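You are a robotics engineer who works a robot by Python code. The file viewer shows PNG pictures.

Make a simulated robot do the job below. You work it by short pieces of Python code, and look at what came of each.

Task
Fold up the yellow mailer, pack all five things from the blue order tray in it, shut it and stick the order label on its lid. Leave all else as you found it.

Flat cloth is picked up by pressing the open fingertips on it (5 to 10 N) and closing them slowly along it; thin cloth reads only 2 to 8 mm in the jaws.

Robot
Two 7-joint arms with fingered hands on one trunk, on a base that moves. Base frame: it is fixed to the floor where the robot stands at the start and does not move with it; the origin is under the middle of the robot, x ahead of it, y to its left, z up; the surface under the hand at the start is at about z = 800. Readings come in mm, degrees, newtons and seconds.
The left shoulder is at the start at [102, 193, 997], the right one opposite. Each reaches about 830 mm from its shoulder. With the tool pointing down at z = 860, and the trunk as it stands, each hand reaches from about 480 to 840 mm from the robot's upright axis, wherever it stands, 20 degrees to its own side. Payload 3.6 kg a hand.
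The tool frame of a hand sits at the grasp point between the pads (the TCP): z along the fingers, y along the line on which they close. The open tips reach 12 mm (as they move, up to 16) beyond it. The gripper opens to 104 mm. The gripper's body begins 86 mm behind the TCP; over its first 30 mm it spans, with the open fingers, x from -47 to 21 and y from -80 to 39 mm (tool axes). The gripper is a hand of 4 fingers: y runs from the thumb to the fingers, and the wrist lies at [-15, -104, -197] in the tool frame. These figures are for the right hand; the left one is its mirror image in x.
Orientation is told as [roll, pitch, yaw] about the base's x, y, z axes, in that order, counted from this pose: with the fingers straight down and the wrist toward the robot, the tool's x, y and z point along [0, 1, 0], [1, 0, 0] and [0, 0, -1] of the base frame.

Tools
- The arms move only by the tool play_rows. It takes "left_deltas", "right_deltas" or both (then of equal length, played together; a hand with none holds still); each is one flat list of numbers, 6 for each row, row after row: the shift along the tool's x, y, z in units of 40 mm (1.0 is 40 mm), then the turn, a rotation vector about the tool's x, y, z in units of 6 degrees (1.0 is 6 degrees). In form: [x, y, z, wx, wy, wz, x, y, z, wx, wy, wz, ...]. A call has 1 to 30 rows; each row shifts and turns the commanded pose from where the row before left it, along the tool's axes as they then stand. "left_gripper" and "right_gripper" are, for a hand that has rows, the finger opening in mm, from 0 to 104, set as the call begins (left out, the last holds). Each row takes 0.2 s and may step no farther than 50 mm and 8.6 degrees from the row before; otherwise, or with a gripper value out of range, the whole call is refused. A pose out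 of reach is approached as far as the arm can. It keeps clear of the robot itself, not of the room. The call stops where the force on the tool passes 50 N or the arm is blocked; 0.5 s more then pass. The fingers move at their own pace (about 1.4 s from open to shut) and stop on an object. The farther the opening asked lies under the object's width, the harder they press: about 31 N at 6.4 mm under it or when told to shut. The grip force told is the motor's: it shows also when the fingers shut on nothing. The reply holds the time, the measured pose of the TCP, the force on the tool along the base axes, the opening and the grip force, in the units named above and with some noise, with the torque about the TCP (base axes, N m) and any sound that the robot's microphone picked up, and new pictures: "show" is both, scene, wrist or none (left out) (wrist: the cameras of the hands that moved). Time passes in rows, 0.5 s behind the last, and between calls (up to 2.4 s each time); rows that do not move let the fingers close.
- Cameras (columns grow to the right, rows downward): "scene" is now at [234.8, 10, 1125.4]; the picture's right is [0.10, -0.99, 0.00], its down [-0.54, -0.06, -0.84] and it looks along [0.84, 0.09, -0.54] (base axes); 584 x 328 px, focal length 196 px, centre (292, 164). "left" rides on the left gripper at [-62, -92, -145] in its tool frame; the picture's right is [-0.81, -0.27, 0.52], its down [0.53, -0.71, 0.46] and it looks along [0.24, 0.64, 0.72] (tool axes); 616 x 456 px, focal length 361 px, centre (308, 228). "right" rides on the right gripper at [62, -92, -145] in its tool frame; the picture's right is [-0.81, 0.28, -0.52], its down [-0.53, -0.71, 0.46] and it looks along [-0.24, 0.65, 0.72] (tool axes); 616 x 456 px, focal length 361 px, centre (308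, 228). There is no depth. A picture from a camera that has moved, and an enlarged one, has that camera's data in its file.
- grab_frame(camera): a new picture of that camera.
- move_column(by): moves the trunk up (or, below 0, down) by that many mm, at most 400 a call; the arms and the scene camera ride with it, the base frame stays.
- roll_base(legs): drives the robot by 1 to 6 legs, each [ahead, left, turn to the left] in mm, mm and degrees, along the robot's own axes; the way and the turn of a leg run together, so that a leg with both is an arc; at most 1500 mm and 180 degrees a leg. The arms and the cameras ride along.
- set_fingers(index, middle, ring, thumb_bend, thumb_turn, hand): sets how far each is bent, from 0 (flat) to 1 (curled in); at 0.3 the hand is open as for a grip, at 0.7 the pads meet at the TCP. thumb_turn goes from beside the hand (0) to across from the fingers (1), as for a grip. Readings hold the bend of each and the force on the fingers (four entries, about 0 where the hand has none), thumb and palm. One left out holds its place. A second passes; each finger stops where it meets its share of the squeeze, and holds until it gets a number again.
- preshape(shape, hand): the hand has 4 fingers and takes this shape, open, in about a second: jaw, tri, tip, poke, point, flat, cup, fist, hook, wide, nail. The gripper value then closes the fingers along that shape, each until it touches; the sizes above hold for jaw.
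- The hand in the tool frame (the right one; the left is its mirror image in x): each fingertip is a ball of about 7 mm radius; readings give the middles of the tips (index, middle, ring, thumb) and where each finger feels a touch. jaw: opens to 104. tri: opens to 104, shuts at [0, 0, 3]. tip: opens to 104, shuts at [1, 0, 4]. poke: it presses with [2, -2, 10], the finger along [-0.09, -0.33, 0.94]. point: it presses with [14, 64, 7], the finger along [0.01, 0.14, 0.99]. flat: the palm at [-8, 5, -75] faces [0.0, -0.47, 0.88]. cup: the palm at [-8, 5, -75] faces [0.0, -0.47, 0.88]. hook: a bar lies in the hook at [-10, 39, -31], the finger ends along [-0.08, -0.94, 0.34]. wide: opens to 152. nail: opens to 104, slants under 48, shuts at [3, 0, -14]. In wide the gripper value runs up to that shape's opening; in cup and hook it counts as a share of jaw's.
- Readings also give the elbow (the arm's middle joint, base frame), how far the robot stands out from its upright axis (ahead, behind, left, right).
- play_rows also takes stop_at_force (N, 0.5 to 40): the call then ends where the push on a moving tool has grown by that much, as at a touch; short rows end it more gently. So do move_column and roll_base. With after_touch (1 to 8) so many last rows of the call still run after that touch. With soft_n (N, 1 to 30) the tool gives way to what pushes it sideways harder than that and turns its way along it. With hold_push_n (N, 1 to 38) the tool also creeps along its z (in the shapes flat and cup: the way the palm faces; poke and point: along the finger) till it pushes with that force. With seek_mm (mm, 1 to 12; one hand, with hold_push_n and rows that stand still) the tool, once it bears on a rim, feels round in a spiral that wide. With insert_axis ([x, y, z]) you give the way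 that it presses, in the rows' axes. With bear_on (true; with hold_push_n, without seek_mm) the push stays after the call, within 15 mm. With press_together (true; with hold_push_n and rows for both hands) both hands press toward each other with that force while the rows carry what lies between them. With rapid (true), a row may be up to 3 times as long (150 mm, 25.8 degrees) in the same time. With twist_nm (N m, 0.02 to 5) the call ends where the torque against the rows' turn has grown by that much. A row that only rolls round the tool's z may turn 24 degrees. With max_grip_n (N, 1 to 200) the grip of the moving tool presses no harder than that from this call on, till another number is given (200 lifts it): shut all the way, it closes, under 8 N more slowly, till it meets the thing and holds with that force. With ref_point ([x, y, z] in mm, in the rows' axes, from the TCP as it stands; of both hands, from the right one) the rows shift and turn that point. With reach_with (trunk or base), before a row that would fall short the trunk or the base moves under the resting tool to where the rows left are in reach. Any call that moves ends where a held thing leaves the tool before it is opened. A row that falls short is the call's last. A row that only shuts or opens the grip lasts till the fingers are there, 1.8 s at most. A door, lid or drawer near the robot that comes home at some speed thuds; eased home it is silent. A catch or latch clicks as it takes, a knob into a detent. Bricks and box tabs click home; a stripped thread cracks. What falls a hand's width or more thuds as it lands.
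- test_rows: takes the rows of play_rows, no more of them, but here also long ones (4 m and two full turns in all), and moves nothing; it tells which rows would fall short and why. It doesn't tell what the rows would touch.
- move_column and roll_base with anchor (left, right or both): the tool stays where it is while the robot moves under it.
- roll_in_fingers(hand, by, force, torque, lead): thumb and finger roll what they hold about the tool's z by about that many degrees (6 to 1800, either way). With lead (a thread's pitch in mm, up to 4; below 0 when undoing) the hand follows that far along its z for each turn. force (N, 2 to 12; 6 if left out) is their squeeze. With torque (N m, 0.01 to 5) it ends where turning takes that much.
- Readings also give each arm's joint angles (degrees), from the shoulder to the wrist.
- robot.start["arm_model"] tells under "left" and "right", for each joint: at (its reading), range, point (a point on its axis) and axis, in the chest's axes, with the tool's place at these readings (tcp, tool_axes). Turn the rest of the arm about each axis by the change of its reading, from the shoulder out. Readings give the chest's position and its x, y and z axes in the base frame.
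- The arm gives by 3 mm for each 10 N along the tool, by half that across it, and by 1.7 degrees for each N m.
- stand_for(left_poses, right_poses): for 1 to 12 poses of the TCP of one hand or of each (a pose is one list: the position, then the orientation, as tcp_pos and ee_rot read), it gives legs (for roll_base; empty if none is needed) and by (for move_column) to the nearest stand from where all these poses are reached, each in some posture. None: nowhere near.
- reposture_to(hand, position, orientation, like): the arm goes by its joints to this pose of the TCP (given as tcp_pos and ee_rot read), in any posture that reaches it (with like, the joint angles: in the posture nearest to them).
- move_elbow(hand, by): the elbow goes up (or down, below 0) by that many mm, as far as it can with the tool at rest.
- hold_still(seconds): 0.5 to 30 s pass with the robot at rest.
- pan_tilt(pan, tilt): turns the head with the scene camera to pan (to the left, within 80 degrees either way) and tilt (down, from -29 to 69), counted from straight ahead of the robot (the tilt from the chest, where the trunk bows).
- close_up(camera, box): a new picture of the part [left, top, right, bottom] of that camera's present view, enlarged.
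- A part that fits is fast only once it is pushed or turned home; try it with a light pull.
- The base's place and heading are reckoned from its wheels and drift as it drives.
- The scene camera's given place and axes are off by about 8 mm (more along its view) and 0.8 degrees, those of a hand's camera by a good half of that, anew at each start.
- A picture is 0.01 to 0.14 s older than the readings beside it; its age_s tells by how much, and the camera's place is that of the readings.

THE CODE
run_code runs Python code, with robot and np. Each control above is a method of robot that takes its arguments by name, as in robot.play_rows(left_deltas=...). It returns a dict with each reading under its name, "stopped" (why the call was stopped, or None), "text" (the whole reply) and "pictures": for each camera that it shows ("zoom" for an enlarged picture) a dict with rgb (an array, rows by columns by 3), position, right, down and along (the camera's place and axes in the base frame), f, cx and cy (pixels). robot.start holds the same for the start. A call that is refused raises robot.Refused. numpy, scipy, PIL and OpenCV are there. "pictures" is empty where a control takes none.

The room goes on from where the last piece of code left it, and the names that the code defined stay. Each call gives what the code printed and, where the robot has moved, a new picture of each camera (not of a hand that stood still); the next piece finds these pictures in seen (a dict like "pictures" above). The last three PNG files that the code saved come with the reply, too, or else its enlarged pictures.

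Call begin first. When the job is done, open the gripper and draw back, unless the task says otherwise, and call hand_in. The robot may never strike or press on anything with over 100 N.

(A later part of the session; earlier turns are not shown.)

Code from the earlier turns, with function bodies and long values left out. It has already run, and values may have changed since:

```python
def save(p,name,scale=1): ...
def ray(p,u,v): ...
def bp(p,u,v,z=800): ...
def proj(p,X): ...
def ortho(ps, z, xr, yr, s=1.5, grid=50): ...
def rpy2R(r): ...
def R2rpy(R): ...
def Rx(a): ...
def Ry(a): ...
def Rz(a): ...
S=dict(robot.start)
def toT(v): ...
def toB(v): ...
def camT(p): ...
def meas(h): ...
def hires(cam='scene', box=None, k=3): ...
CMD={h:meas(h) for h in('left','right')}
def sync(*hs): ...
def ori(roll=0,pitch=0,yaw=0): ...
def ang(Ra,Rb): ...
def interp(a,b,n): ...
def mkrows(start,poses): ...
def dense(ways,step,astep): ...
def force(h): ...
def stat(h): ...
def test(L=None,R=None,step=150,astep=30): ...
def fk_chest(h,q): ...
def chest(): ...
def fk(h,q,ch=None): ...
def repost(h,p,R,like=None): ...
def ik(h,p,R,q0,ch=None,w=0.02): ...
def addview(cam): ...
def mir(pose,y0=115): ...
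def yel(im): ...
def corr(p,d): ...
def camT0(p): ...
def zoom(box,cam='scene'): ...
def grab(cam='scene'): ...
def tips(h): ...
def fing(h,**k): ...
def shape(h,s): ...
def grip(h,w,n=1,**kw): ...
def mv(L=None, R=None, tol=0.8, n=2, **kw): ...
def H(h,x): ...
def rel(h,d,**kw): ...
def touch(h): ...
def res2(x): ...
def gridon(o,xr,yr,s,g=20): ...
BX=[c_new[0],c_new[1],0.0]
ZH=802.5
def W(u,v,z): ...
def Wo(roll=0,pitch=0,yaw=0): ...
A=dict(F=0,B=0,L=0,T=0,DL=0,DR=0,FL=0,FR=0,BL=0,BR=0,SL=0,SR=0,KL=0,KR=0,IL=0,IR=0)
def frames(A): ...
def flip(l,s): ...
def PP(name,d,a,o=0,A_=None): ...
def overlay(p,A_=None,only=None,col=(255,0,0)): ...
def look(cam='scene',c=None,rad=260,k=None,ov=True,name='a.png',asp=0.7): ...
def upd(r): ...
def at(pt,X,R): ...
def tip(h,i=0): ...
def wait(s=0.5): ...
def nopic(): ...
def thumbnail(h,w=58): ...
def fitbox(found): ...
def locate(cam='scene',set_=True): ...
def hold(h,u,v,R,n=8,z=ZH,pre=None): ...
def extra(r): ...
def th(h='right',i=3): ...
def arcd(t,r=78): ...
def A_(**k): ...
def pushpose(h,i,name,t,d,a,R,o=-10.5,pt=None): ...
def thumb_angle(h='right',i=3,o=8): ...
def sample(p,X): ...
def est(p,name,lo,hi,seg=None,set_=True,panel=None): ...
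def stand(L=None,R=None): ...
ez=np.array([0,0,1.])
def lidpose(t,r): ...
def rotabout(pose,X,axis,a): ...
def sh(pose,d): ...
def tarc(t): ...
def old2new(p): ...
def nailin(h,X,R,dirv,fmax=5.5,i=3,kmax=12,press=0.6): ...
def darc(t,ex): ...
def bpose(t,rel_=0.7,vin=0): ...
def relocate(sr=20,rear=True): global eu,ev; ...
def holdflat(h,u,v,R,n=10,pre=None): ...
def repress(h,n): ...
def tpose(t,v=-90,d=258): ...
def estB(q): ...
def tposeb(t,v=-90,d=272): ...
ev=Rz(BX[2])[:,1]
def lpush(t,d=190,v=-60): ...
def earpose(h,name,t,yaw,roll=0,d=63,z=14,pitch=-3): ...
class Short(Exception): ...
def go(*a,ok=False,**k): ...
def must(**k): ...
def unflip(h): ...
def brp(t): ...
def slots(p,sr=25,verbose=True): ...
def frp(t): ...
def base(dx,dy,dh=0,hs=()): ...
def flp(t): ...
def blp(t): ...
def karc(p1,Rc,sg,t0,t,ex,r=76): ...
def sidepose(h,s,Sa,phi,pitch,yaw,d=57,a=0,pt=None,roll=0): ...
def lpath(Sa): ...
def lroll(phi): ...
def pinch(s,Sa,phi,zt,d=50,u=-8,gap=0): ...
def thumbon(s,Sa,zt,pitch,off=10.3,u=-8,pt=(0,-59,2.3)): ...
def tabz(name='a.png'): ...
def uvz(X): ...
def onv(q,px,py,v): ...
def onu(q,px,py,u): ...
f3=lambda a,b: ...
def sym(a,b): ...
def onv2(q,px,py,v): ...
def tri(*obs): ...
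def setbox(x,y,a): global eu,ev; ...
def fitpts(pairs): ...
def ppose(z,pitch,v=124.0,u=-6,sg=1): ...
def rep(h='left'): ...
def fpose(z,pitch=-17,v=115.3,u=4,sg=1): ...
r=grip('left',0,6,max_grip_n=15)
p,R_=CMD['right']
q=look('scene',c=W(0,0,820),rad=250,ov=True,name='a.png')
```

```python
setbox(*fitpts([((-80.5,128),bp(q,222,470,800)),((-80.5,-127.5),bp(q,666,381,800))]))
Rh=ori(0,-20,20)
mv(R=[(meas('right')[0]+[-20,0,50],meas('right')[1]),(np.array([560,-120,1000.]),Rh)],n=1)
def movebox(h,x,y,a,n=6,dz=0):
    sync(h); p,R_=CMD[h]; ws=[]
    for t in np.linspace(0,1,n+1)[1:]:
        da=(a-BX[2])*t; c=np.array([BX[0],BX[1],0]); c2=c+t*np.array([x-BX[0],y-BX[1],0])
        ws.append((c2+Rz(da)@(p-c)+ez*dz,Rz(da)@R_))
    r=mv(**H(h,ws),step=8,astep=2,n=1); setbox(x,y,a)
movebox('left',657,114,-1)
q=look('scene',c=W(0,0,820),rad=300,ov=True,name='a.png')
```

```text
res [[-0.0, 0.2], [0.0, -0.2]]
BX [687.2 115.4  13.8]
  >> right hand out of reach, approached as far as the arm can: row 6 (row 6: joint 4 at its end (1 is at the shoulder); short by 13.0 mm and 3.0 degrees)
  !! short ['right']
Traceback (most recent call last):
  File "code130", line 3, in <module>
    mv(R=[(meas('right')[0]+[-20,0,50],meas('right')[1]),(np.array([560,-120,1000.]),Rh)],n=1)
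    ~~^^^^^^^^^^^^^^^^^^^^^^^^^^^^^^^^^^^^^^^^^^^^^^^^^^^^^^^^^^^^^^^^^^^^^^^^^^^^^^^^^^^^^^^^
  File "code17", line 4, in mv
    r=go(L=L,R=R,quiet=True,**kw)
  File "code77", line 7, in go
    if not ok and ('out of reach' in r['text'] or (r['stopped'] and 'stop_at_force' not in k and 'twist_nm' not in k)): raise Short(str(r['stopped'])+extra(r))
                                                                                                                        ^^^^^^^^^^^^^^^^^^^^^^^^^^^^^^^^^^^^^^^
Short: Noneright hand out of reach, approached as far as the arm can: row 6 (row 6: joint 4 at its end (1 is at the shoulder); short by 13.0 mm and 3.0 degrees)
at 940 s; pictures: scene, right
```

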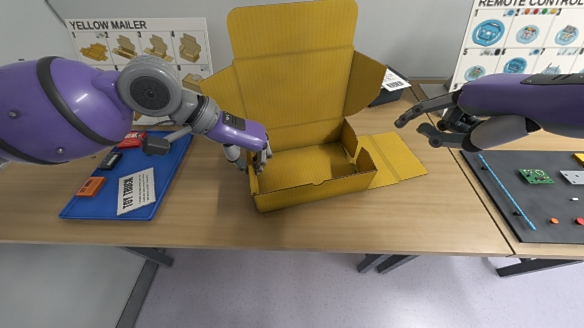

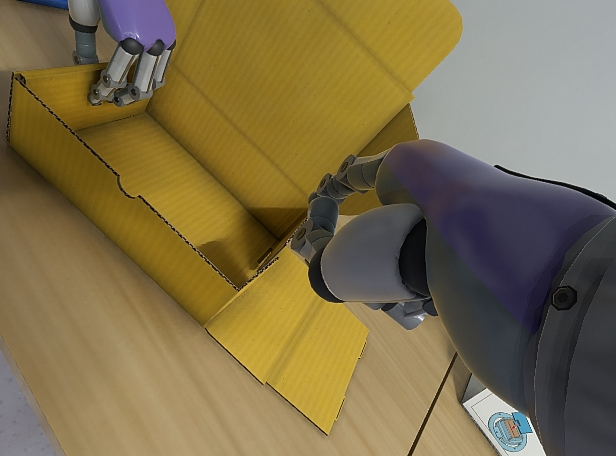

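```python
def movebox(h,x,y,a,n=6,dz=0):
    sync(h); p,R_=CMD[h]; ws=[]
    for t in np.linspace(0,1,n+1)[1:]:
        da=(a-BX[2])*t; c=np.array([BX[0],BX[1],0]); c2=c+t*np.array([x-BX[0],y-BX[1],0])
        ws.append((c2+Rz(da)@(p-c)+ez*dz,Rz(da)@R_))
    r=mv(**H(h,ws),step=8,astep=2,n=1); setbox(x,y,a)
movebox('left',657,114,-1)
q=look('scene',c=W(0,0,820),rad=300,ov=True,name='a.png')
```

```text
L p[651.3 233.5 856.7] rpy[ -0.    0.5 -92.6] err[-2.5 -0.2  1. ] 0.3d F[ 0.6 -0.2 -0.2] w2.4 ff[11.4, 3.0, 1.6, 0.0, 15.8, 0.0]
BX [657. 114.  -1.]
at 944 s; pictures: scene, left, a.png
```

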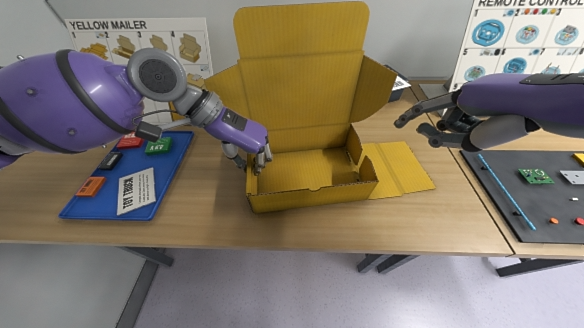

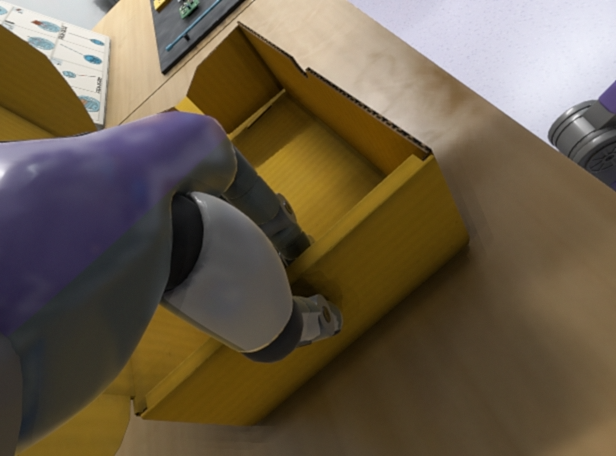

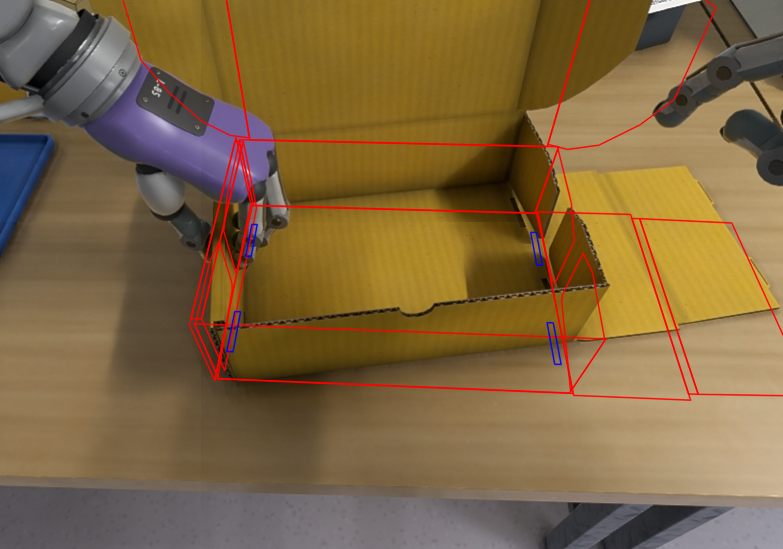

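```python
sync('left'); p,R_=CMD['left']
ws=[(p-ez*1,Rz(-a)@R_) for a in (4,8,12)]
mv(L=ws,astep=2,n=0); rep()
q=look('scene',c=W(0,0,820),rad=300,ov=True,name='a.png')
```

```text
L p[654.  232.9 854.9] rpy[   0.2    0.5 -104.3] err[ 2.7 -0.6 -0.8] 0.4d F[-0.4 -0.1 -0.8] w2.4 ff[12.1, 2.8, 1.0, 0.0, 16.1, 0.1]
[0.69, 0.71, 0.71, 0.65, 1.0] [0.2, -14.1, 3.5] [[-11.9, 112.5, 850.0], [4.9, 112.6, 852.7], [21.3, 111.7, 855.1], [-1.7, 132.5, 851.5]] [12.1, 2.8, 1.0, 0.0, 16.1, 0.1] [-0.4 -0.1 -0.8]
at 945 s; pictures: scene, left, a.png
```

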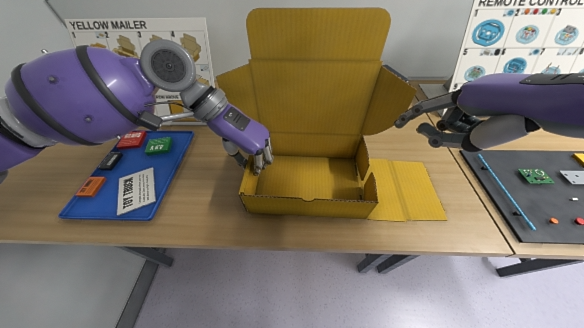

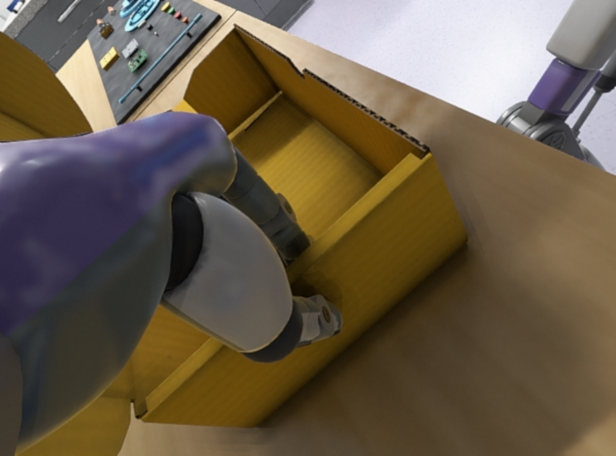

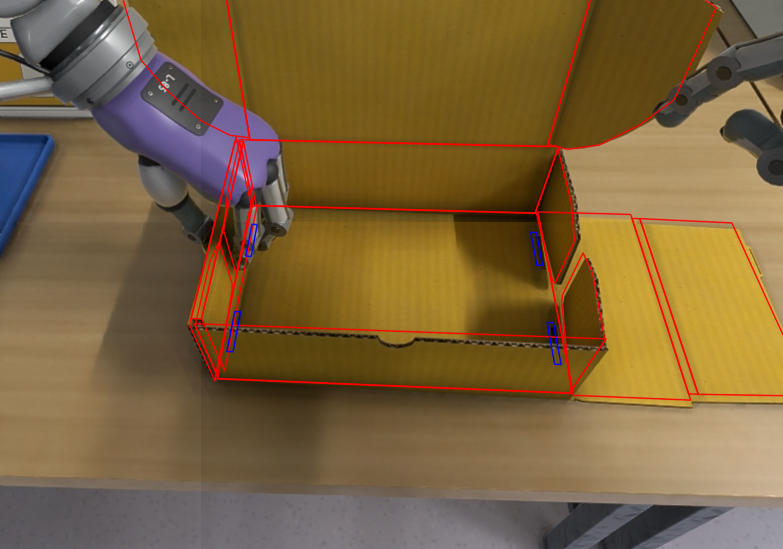

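```python
r=grip('left',55,4,max_grip_n=200)
sync('left'); p,R_=CMD['left']
mv(L=[(p+ez*75,R_),(np.array([620,300,990.]),ori(0,-10,-60))],n=0)
mv(R=(np.array([610,-230,1000.]),ori(0,-10,45)),n=0)
shape('left','point')
base(7.6,-55.5,15.6)
print(S['left_joint angles'],S['right_joint angles'])
r=upd(robot.pan_tilt(pan=-8,tilt=52))
q=look('scene',c=W(0,-40,820),rad=330,ov=True,name='a.png')
```

```text
L p[619.3 299.2 990.4] rpy[  0.5 -10.  -60.3] err[-0.7 -0.8  0.4] 0.5d F[-0.6  0.4 -0.2] w54.7 ff[0.0, 0.1, 0.0, 0.0, 0.0, 0.0]
R p[ 609.2 -228.8  998.8] rpy[  0.1 -10.5  45.1] err[-0.8  1.2 -1.2] 0.5d F[-0.6 -0.1 -0.5] w96.1 ff[0.0, 0.0, 0.1, 0.0, 0.1, 0.0]
 chest [ 267.1   95.4 1116.8] [218.7, 41.9, -4.2]
[104.8, 71.2, -57.6, 122.5, 108.2, -61.1, -19.5] [90.1, 121.5, -57.4, 124.6, 136.9, -45.7, -44.4]
at 958 s; pictures: scene, right, left, a.png
```

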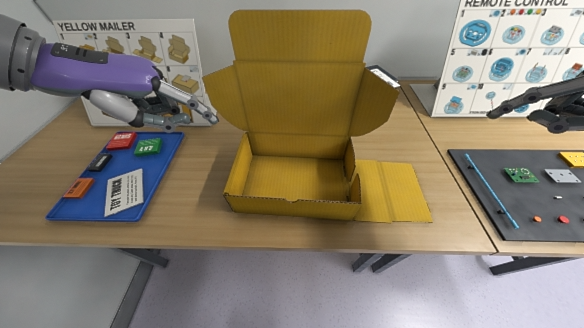

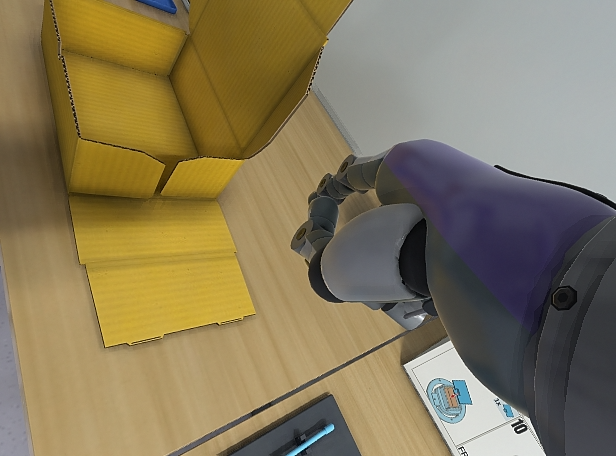

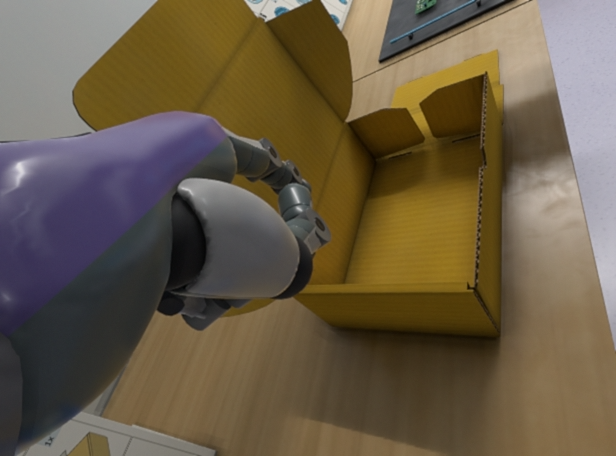

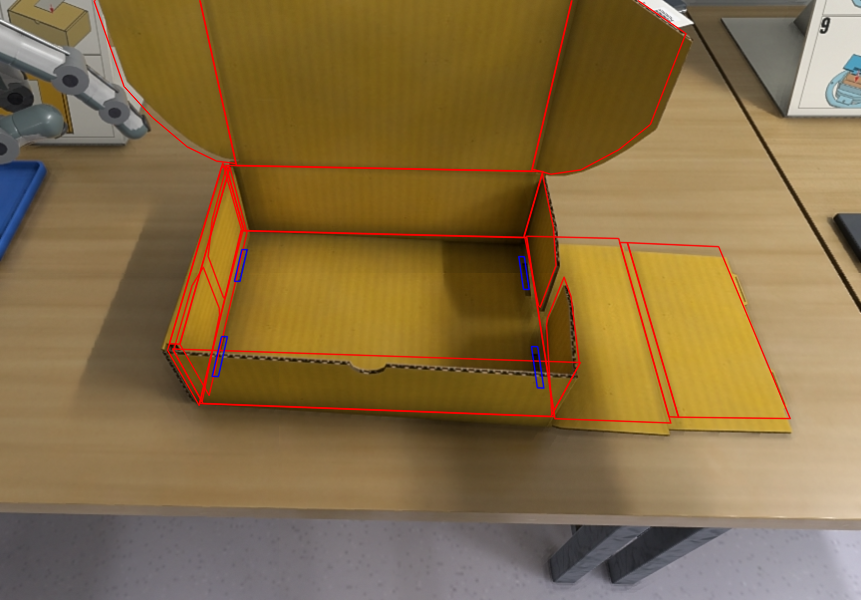

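```python
setbox(*fitpts([((-80.5,128),bp(q,199,405,800)),((-77,-287),bp(q,790,431,ZH)),((77,-287),bp(q,725,255,ZH))]))
q=look('scene',c=W(0,-40,820),rad=330,ov=True,name='a.png')
q2=look('right',c=W(0,-150,850),rad=200,ov=True,name='b.png')
```

```text
res [[-0.2, -2.3], [0.1, 2.7], [0.1, -0.4]]
BX [653.2 113.5  -2.1]
at 958 s; pictures: a.png, b.png
```

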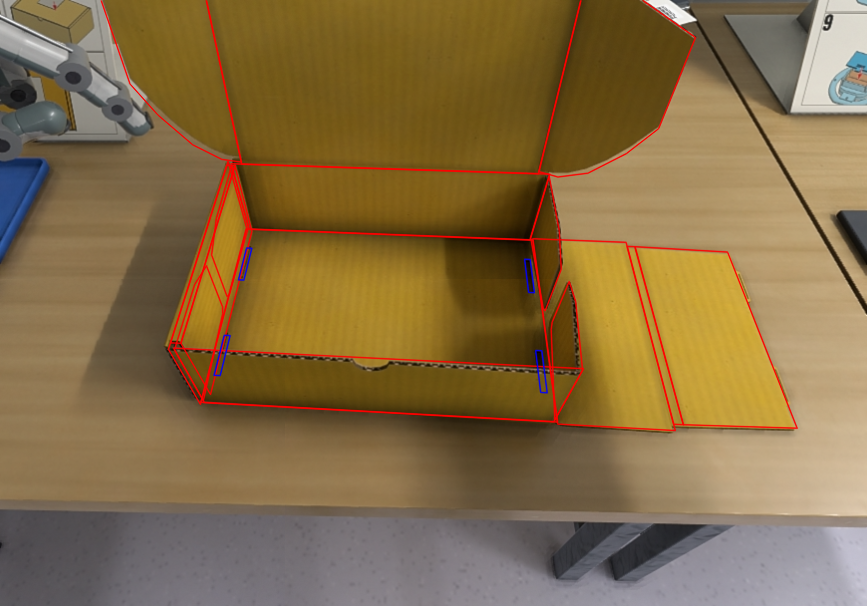

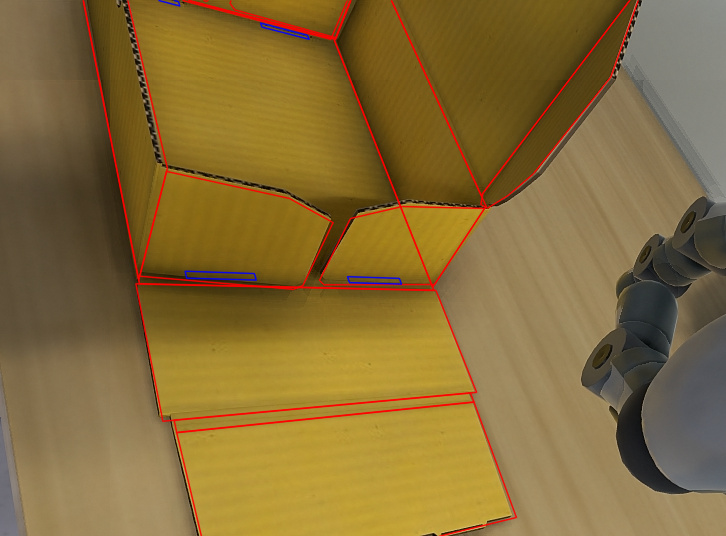

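```python
unflip('right')
hold('left',3,40,Wo(0,5,-42),n=18,pre=W(-10,40,925))
Rp=Wo(0,-20,50); tr=tip('right').copy()
print([uvz(PP('DR',55,a,0)) for a in (-40,0,40)],uvz(PP('DR',55,0,10)))
ws=[at(tr,W(u,-161,z),Rp) for u,z in ((10,960),(35,940),(121,928))]
for w in ws: print(ik('right',*w,S['right_joint angles']))
```

```text
[ 742.8 -242.5 1027.6] [ 11.5  -2.9 -15.7]
Traceback (most recent call last):
  File "code135", line 1, in <module>
    unflip('right')
    ~~~~~~^^^^^^^^^
  File "code77", line 16, in unflip
    assert p[2]>950 and p[0]<720
           ^^^^^^^^^^^^^^^^^^^^^
AssertionError
at 958 s; pictures: none, as the robot has not moved
```

```python
qq=[60,90,-7,116,75,-75,54]
Rp=Wo(0,-20,50); tr=tip('right').copy()
p0=(np.array([650,-215,1000.]),ori(0,-15,30))
sol=ik('right',*p0,[60,70,-30,116,75,-75,40]); print(sol)
repost('right',*p0,like=sol[0])
hold('left',3,40,Wo(0,5,-42),n=18,pre=W(-10,40,925))
print([uvz(PP('DR',55,a,0)) for a in (-40,0,40)],uvz(PP('DR',55,0,10)))
ws=[at(tr,W(u,-161,z),Rp) for u,z in ((10,960),(35,940),(121,928))]
print(test(R=ws))
```

```text
(array([ 99.5, 116.3, -62.4, 130.1, 109.7, -37.3,  -9.8]), np.float64(0.038727766994556864))
R p[ 648.4 -214.7 1000.2] rpy[ -0.1 -14.9  30.1] err[-1.6  0.3  0.2] 0.2d F[0.  0.  0.5] w96.1 ff[0.0, 0.1, 0.1, 0.1, 0.1, 0.0] [96.8, 117.1, -60.7, 130.1, 111.3, -35.9, -11.0] 
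L p[623.1 205.  827.7] rpy[  0.1   5.1 -44.1] err[ 1.4  0.  -0.7] 0.1d F[-0.2  0.2  0. ] w95.9 ff[0.1, 0.1, 0.0, 0.0, 0.0, 0.0]
  >> stopped in row 10 (left hand): FORCE
L p[623.3 203.4 811.8] rpy[  0.    2.7 -44.3] err[ 1.3 -0.  -1.5] 2.2d F[-5.1  4.8 16.4] w95.8 ff[16.4, 0.0, 0.1, 0.1, 0.0, 0.0]
[658.2 150.4 809. ]
[array([  48.7, -160.6,  843.3]), array([  52.2, -160.6,  883.1]), array([  55.6, -160.6,  923. ])] [  43.8 -155.2  883.8]
every row is in reach
right fingertips at the last pose, as now bent (base frame): [[740.0, -213.0, 928.0], [684.0, -280.0, 959.0], [690.0, -296.0, 963.0], [706.0, -231.0, 943.0]]
at 966 s; pictures: scene, right, left
```

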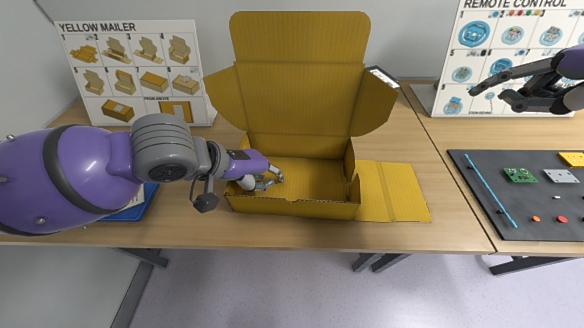

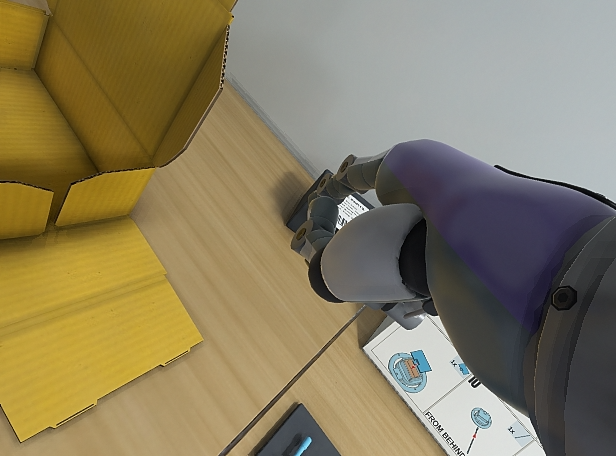

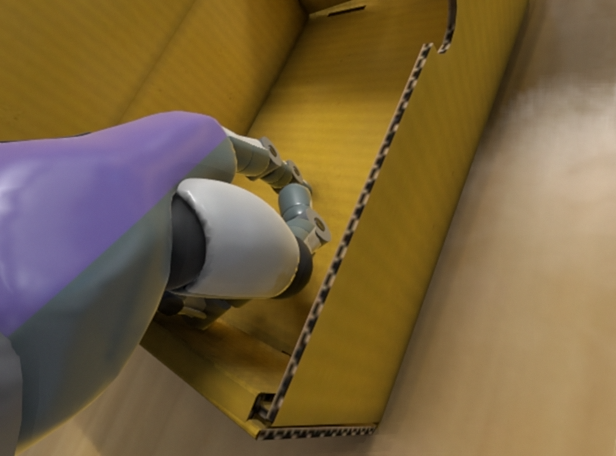

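```python
mv(R=[at(tr,W(0,-200,975),Rp),at(tr,W(30,-161,942),Rp)],n=1)
for u in (55,75,95,112):
    go(R=at(tr,W(u,-162,940-(u-35)*0.12),Rp),step=6,quiet=True); print(u,uvz(tips('right')[0]),force('right'),S['right_finger forces'][0],force('left'))
q=look('scene',c=W(40,-60,900),rad=260,ov=True,name='a.png')
```

```text
R p[ 649.2 -102.1  921.5] rpy[ -0.1 -20.   48.2] err[ 1.8 -1.6  1.1] 0.2d F[ 0.5  0.1 -0.3] w96.1 ff[0.1, 0.1, 0.0, 0.0, 0.1, 0.0]
55 [  52.9 -163.3  936.8] [ 0.2  0.2 -0.8] 0.3 [-1.4  3.  17.9]
75 [  74.9 -159.5  935.3] [-0.5 -0.5 -0.6] 0.7 [ 1.5  1.7 16.4]
95 [  95.  -162.2  934.8] [ 0.2 -0.1  1. ] 1.2 [ 0.1  2.1 18.1]
112 [ 110.1 -161.4  929.1] [-2.3 -0.6  0.3] 1.8 [ 2.   1.9 17.6]
at 974 s; pictures: scene, right, a.png
```

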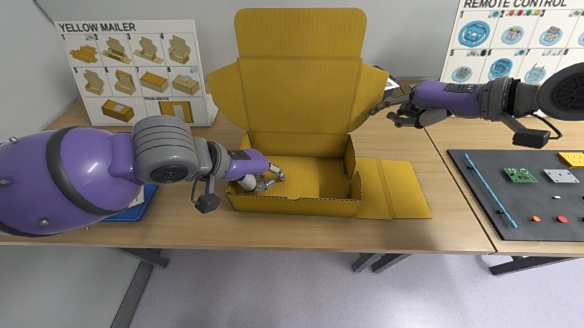

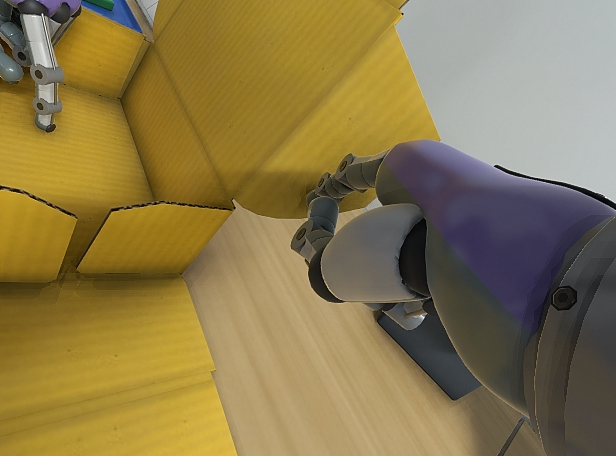

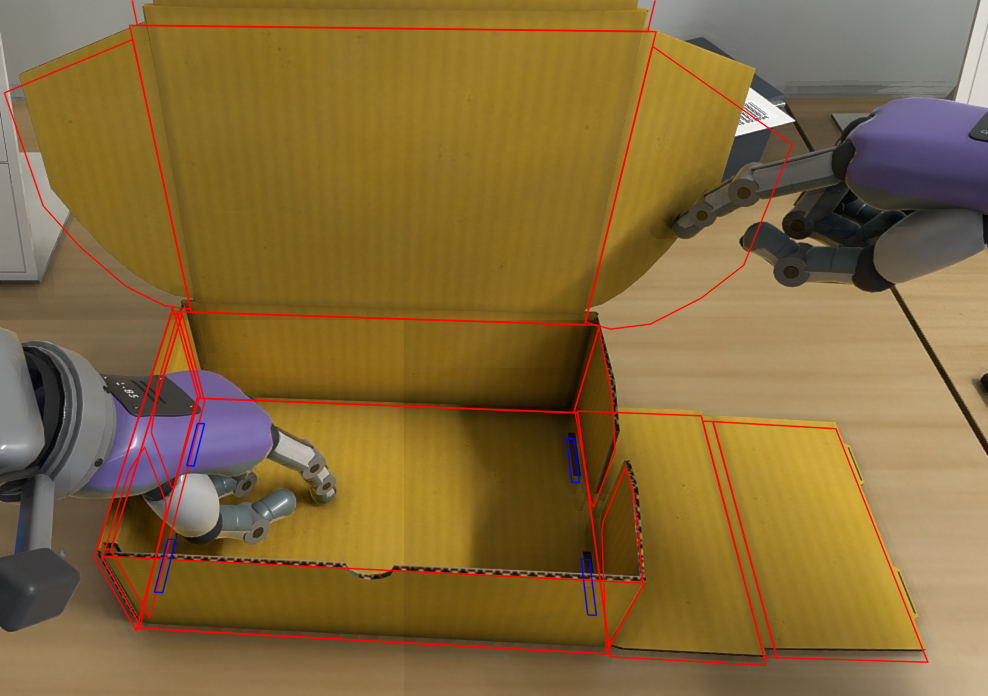

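```python
for u,z in ((124,936),(136,938)):
    go(R=at(tr,W(u,-160,z),Rp),step=6,quiet=True); print(u,uvz(tips('right')[0]),force('right'),S['right_finger forces'][0],force('left'))
q=look('scene',c=W(40,-60,900),rad=260,ov=True,name='b.png')
mv(R=[at(tr,W(60,-165,945),Rp),at(tr,W(20,-230,960),Rp)],n=0,step=15)
q=look('scene',c=W(40,-60,900),rad=260,ov=True,name='a.png')
q2=look('right',c=W(60,-120,900),rad=170,ov=True,name='c.png')
```

```text
124 [ 123.  -162.9  933. ] [-1.6 -1.5 -0.4] 2.3 [ 1.6  0.7 17.8]
136 [ 135.9 -155.2  939.7] [-2.1 -1.7  0.6] 2.3 [ 1.2  0.4 18.3]
R p[ 635.5 -169.4  937.3] rpy[ -0.3 -20.2  48.1] err[ 0.5 -0.3 -1.1] 0.4d F[-0.5 -0.6 -0.1] w0.2 ff[0.0, 0.0, 0.0, 0.0, 0.1, 0.0]
at 979 s; pictures: scene, right, left, b.png, a.png, c.png
```

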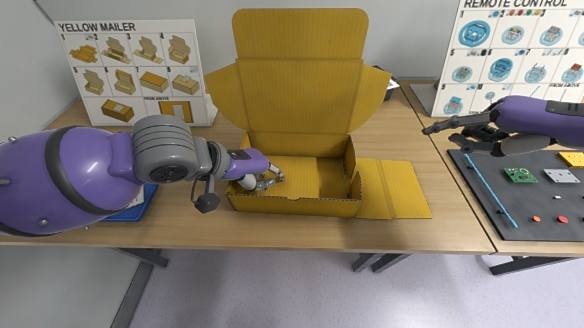

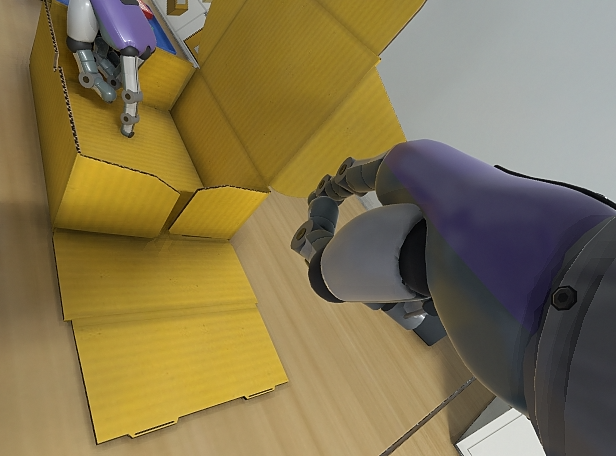

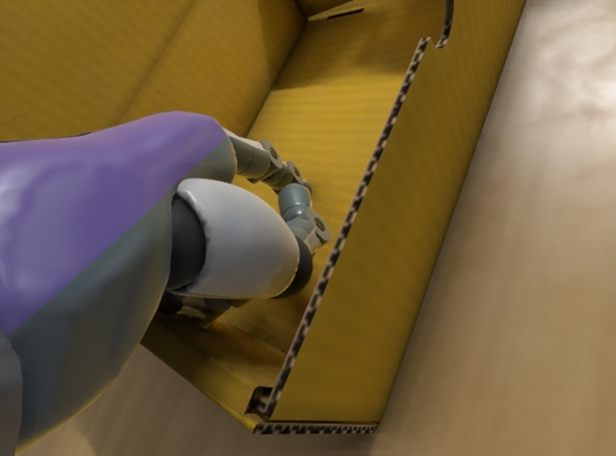

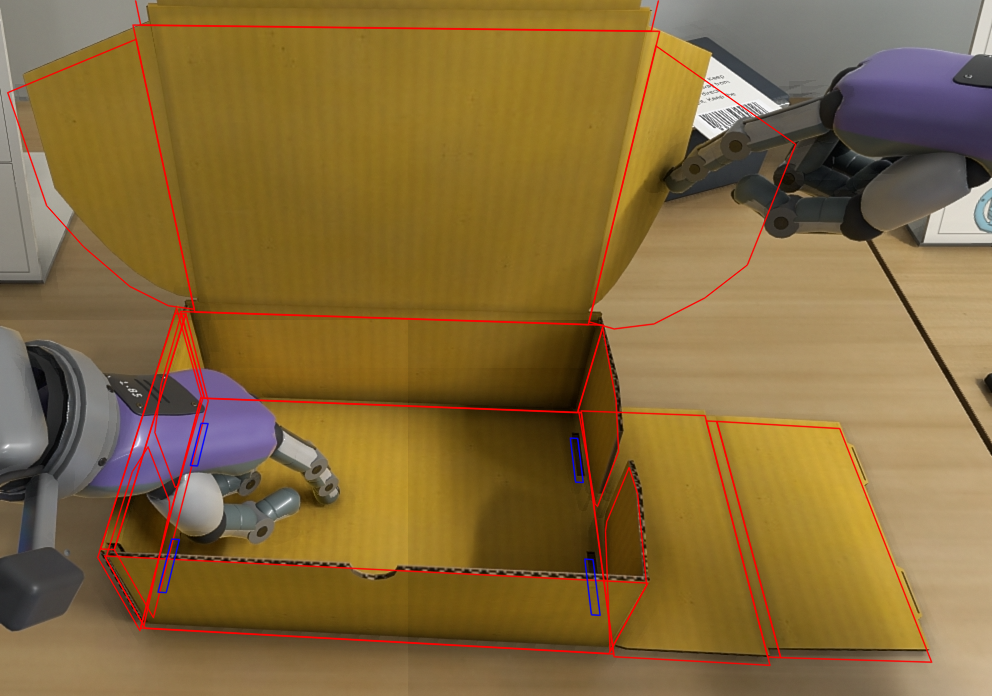

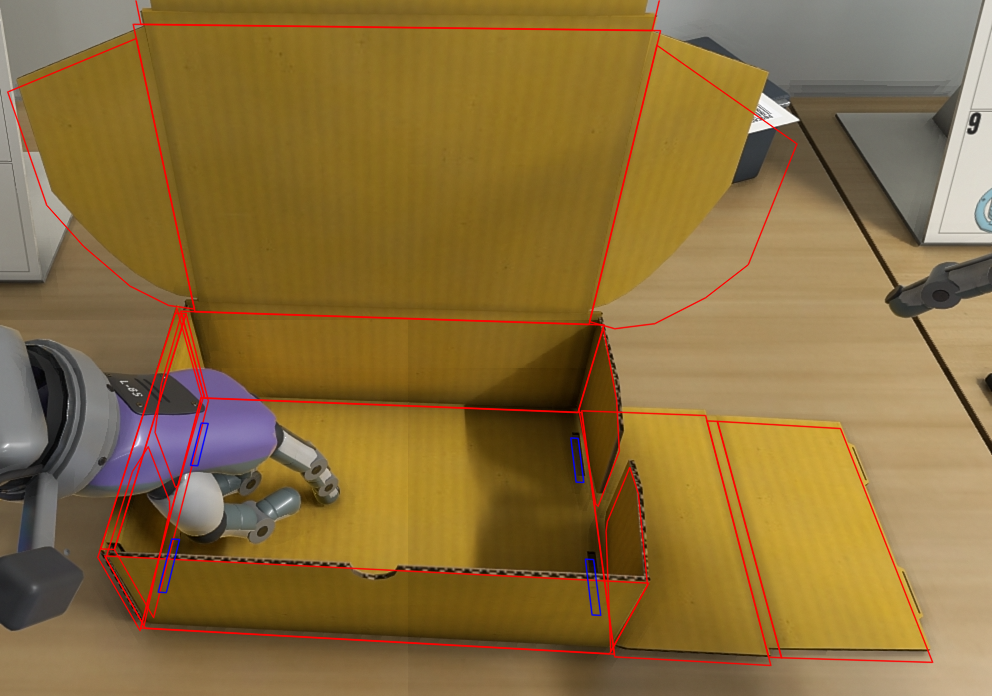

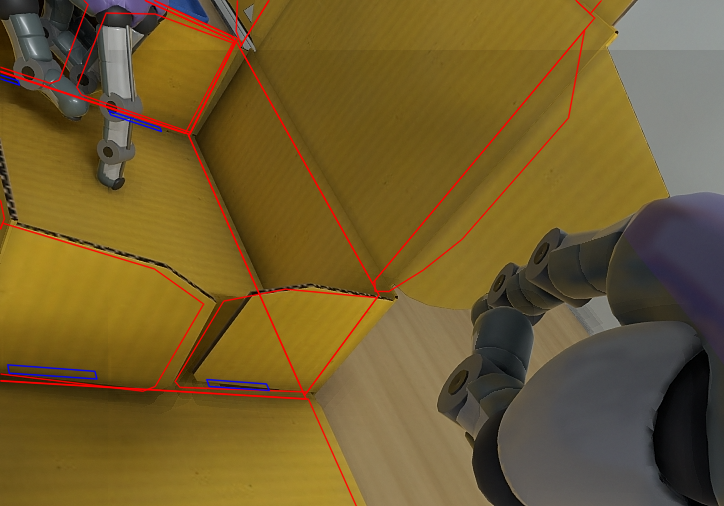

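```python
setbox(*fitpts([((-80.5,128),bp(q,143,626,800)),((-77,-287),bp(q,927,650,ZH)),((77,-287),bp(q,841,422,ZH))]))
A.update(DR=-8,B=86,L=-6)
Rn_=Wo(-5,-24,80)
thumbnail('right',58)
pre=at(tip('right',3),W(0,-296.5,870),Rn_)
print(ik('right',*pre,S['right_joint angles'])); print(test(R=[pre,at(tip('right',3),W(0,-296.5,810),Rn_)]))
mv(R=pre,n=1); print(S['right_joint angles'],[uvz(t) for t in tips('right')])
q2=look('right',c=W(0,-285,805),rad=110,ov=True,name='c.png')
q=look('scene',c=W(0,-200,830),rad=260,ov=True,name='a.png')
```

```text
res [[-0.6, -0.6], [1.0, 2.2], [-0.4, -1.6]]
BX [655.9 112.3  -1.5]
[[3.7, -15.8, -39.1], [-9.0, -3.7, -46.9], [-24.6, -7.7, -55.0], [0.1, -37.6, -7.5]] [0.9, 0.93, 0.95, 0.38, 1.0]
(array([102.6,  94.6, -88.7, 109.6, 152. , -47.1, -93.1]), np.float64(0.02204631651125237))
every row is in reach
right fingertips at the last pose, as now bent (base frame): [[591.0, -309.0, 847.0], [606.0, -307.0, 860.0], [617.0, -319.0, 869.0], [595.0, -317.0, 810.0]]
R p[ 658.2 -148.4  878.8] rpy[ -5.  -23.9  78.8] err[ 1.8 -0.7  0.3] 0.3d F[0.5 0.3 0. ] w38.4 ff[0.0, 0.0, 0.1, 0.0, 0.0, 0.0]
[111.1, 94.5, -96.6, 109.3, 151.0, -47.9, -92.3] [array([  -6. , -288.4,  923.2]), array([  10. , -283.6,  920.7]), array([  23.4, -293.5,  927.7]), array([   1.9, -297.2,  870.4])]
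at 986 s; pictures: scene, right, left, c.png, a.png
```

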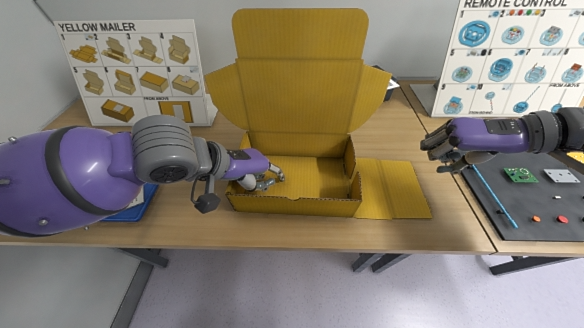

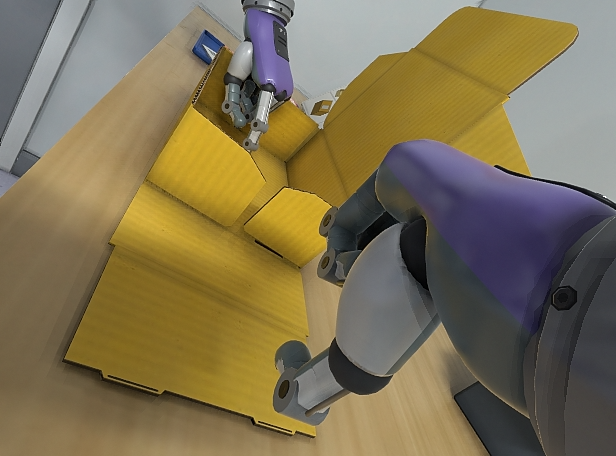

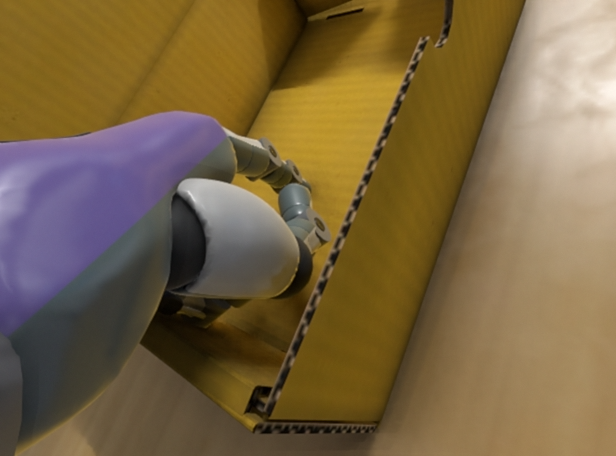

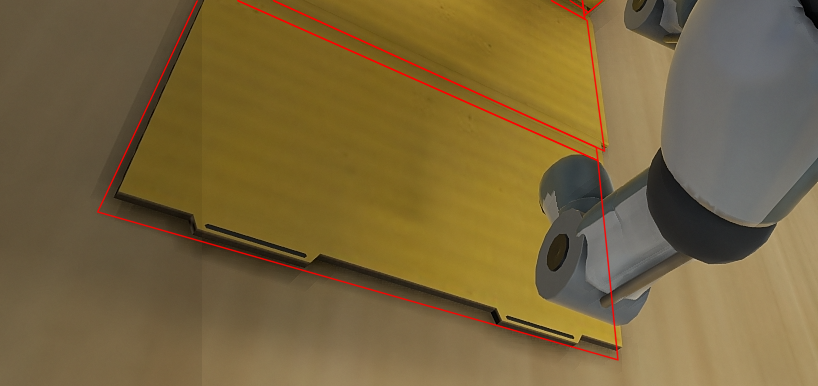

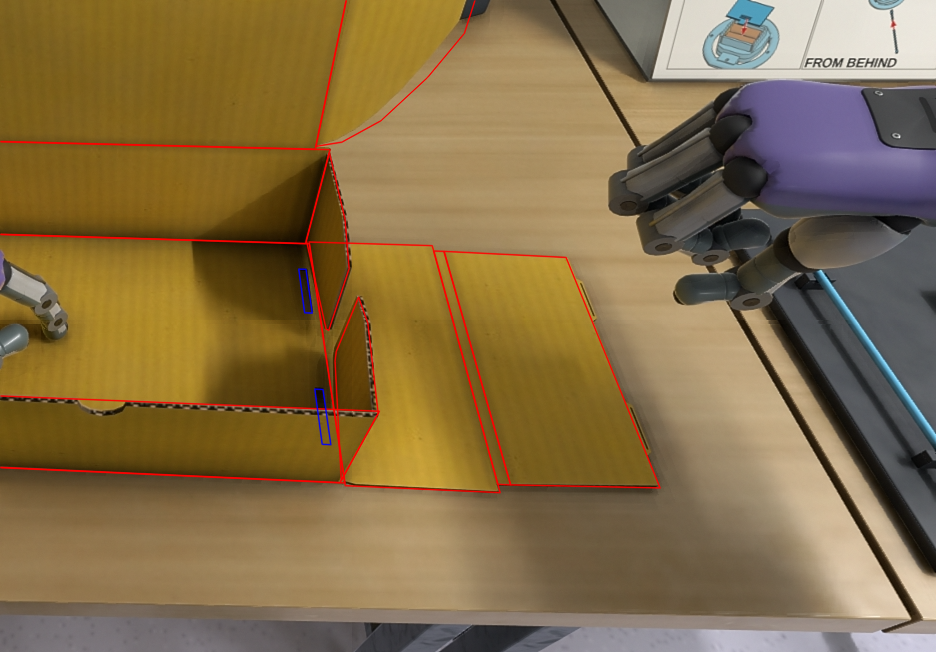

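```python
nailin('right',W(0,-295.5,815),Rn_,ev,fmax=6.5)
q2=look('right',c=W(0,-285,805),rad=70,ov=False,name='c.png')
```

```text
!! short ['right']
R p[ 652.6 -147.6  824. ] rpy[ -5.1 -24.   78.4] err[-3.8 -1.   0.5] 0.2d F[-0.1  0.7  0.5] w38.4 ff[0.1, 0.0, 0.0, 0.1, 0.1, 0.1]
  >> stopped in row 9 (right hand): FORCE
R p[ 652.6 -147.9  816.3] rpy[ -5.1 -24.   78.4] err[-0.  -0.3  8.3] 0.0d F[-0.7  0.1  0.4] w37.9 ff[0.1, 0.0, 0.0, 0.0, 0.3, 0.0]
   tip [  -3.9 -296.9  807.8] touch None F [-0.7  0.1  0.4] ff [0.1, 0.0, 0.0, 0.0, 0.3, 0.0]
   tip [  -2.4 -291.6  808.2] touch [None, None, None, [2.8, -36.3, -0.3]] F [ 0.4 -0.4  1.7] ff [0.0, 0.1, 0.1, 0.0, 2.4, 0.1]
   tip [  -3.2 -290.4  808.7] touch [None, None, None, [2.1, -35.3, 0.5]] F [ 0.4 -3.1  2.4] ff [0.0, 0.0, 0.0, 0.1, 4.1, 0.0]
   tip [  -2.5 -292.1  809.2] touch [None, None, None, [3.3, -36.2, 0.2]] F [-1.5 -6.2  4.7] ff [0.0, 0.1, 0.0, 0.0, 9.3, 0.0]
   tip [  -3.3 -289.7  807.1] touch [None, None, None, [2.6, -37.0, 0.5]] F [ -1.2 -10.8   7.3] ff [0.0, 0.1, 0.0, 0.0, 13.8, 0.1]
at 993 s; pictures: scene, right, c.png
```

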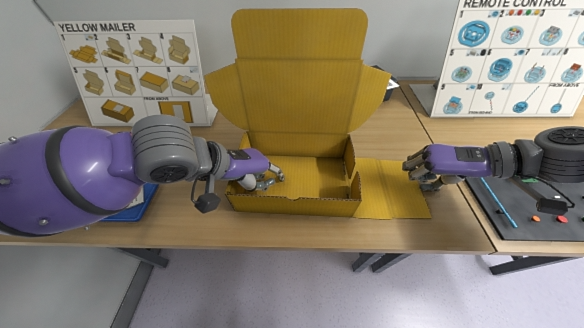

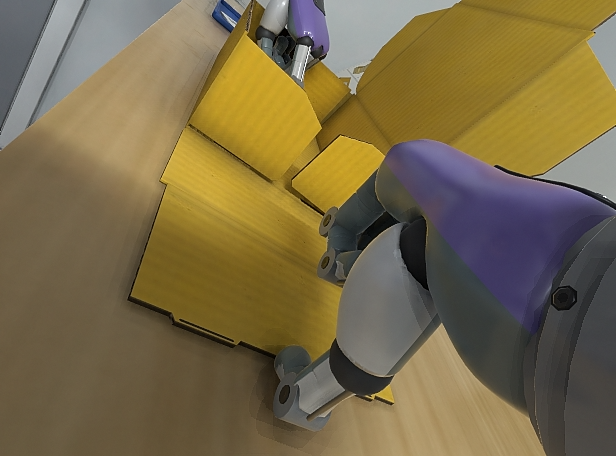

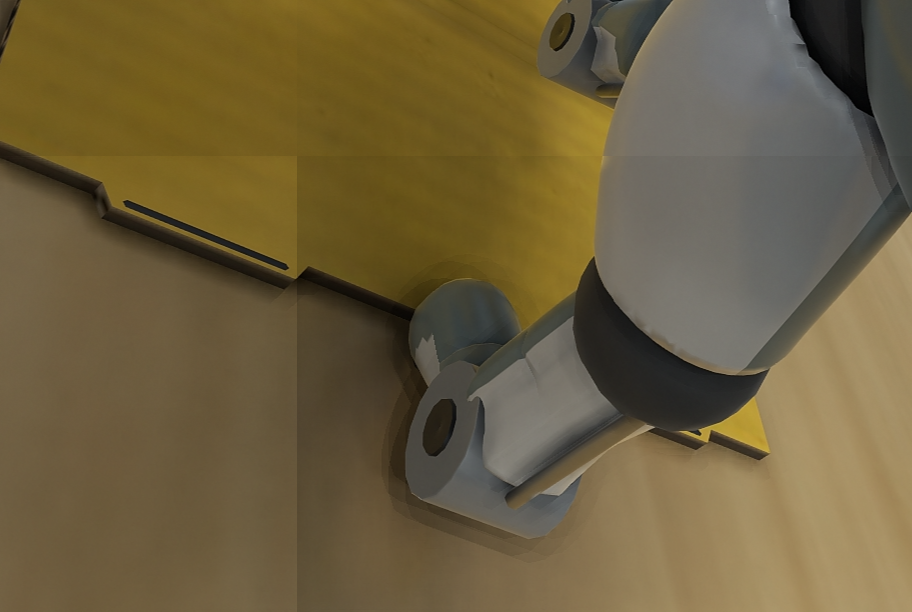

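```python
p1,Rc=CMD['right']; p1=p1+np.array([0,0,1.5])
seq=((2,.4),(5,.8),(9,1.1),(14,1.2),(20,1.2),(27,1.2),(34,1.2),(41,1.2),(48,1.2),(55,1),(61,.8))
r=go(R=[karc(p1,Rc,-1,0,t,ex,75) for t,ex in seq],keep=True,ok=True); th('right',3); print(stat('left'))
q=look('scene',c=W(0,-200,830),rad=260,ov=False,name='a.png')
```

```text
R p[ 655.1 -100.3  884.2] rpy[ -5.3 -23.3  78.3] err[ 1.2 -3.9  2.1] 0.7d F[-0.9 -7.3  9.5] w37.9 ff[0.0, 0.0, 0.1, 0.1, 11.8, 0.0]
   tip [  -1.4 -248.9  877. ] touch [None, None, None, [5.1, -35.0, -0.3]] F [-0.9 -7.3  9.5] ff [0.0, 0.0, 0.1, 0.1, 11.8, 0.0]
L p[625.6 202.  810.7] rpy[  0.2   2.1 -44. ] err[ 2.4 -1.4 -1.1] 0.7d F[ 0.7  2.9 18. ] w96.2 ff[18.5, 0.0, 0.0, 0.1, 0.1, 0.0]
at 996 s; pictures: scene, right, a.png
```

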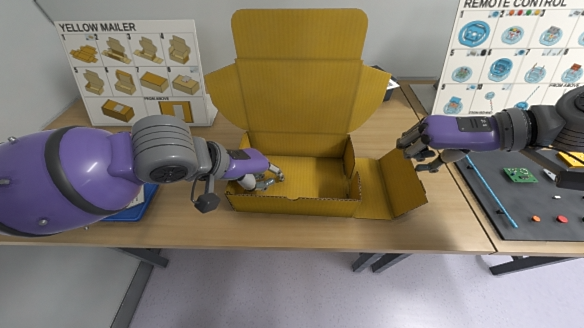

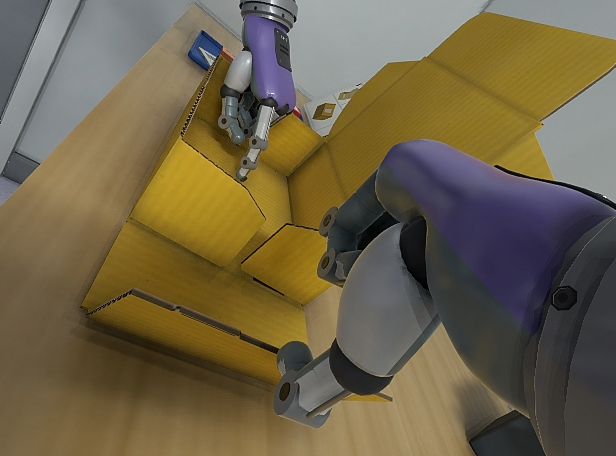

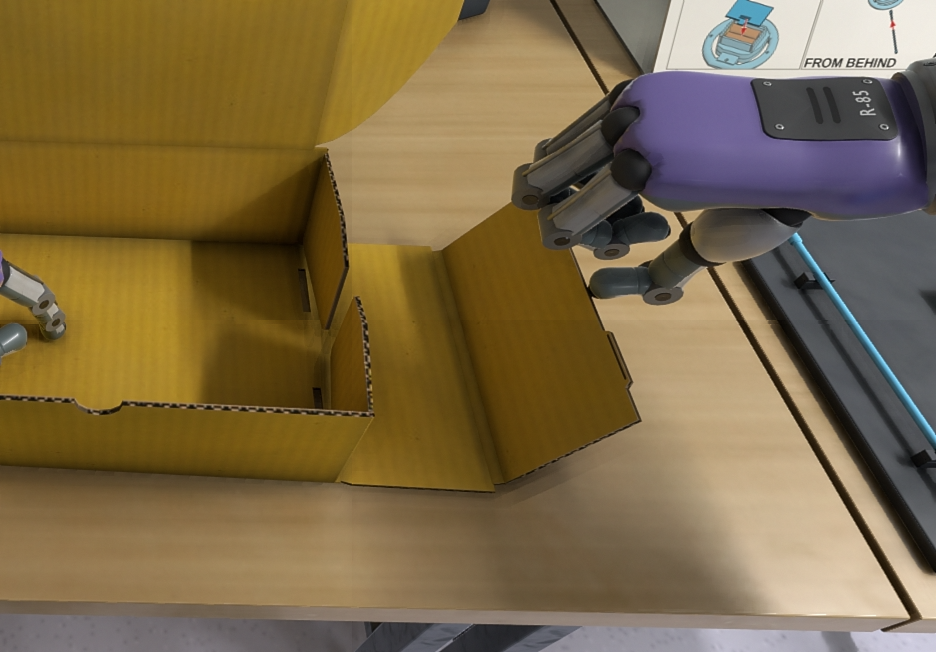

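```python
r=go(R=[karc(p1,Rc,-1,0,t,ex,75) for t,ex in ((56,-2.5),(49,-5.5),(41,-7.5),(33,-9.5),(28,-14),(26,-24))],keep=True,ok=True); th('right',3)
t3=tip('right',3).copy()
mv(R=at(t3,W(0,-298,819),Rn_),n=1)
q=look('scene',c=W(0,-200,830),rad=260,ov=False,name='a.png')
for phi in (15,20,25,30,35):
    print(phi,uvz(PP('IR',76,-77,0,A_(SR=0,KR=0,IR=phi))),np.round(proj(q,PP('IR',76,-77,0,A_(SR=0,KR=0,IR=phi)))))
q2=look('right',c=W(0,-285,815),rad=90,ov=False,name='c.png')
```

```text
R p[ 653.1 -150.7  861.3] rpy[ -5.1 -24.1  78.3] err[ 0.5 -1.3  0.7] 0.1d F[-0.2  0.5  0.2] w38.5 ff[0.1, 0.0, 0.0, 0.0, 0.0, 0.0]
   tip [  -3.2 -298.6  853.8] touch None F [-0.2  0.5  0.2] ff [0.1, 0.0, 0.0, 0.0, 0.0, 0.0]
  !! short ['right']
R p[ 656.3 -151.8  828.7] rpy[ -5.2 -24.   78.9] err[ 0.2 -1.7  2.3] 0.3d F[-0.   0.2  0. ] w38.5 ff[0.1, 0.1, 0.1, 0.0, 0.0, 0.1]
15 [ -77.  -284.4  822.2] [672. 472.]
20 [ -77.  -282.4  828.5] [675. 466.]
25 [ -77.  -279.9  834.6] [677. 460.]
30 [ -77.  -276.8  840.5] [677. 455.]
35 [ -77.  -273.3  846.1] [676. 449.]
at 999 s; pictures: scene, right, a.png, c.png
```

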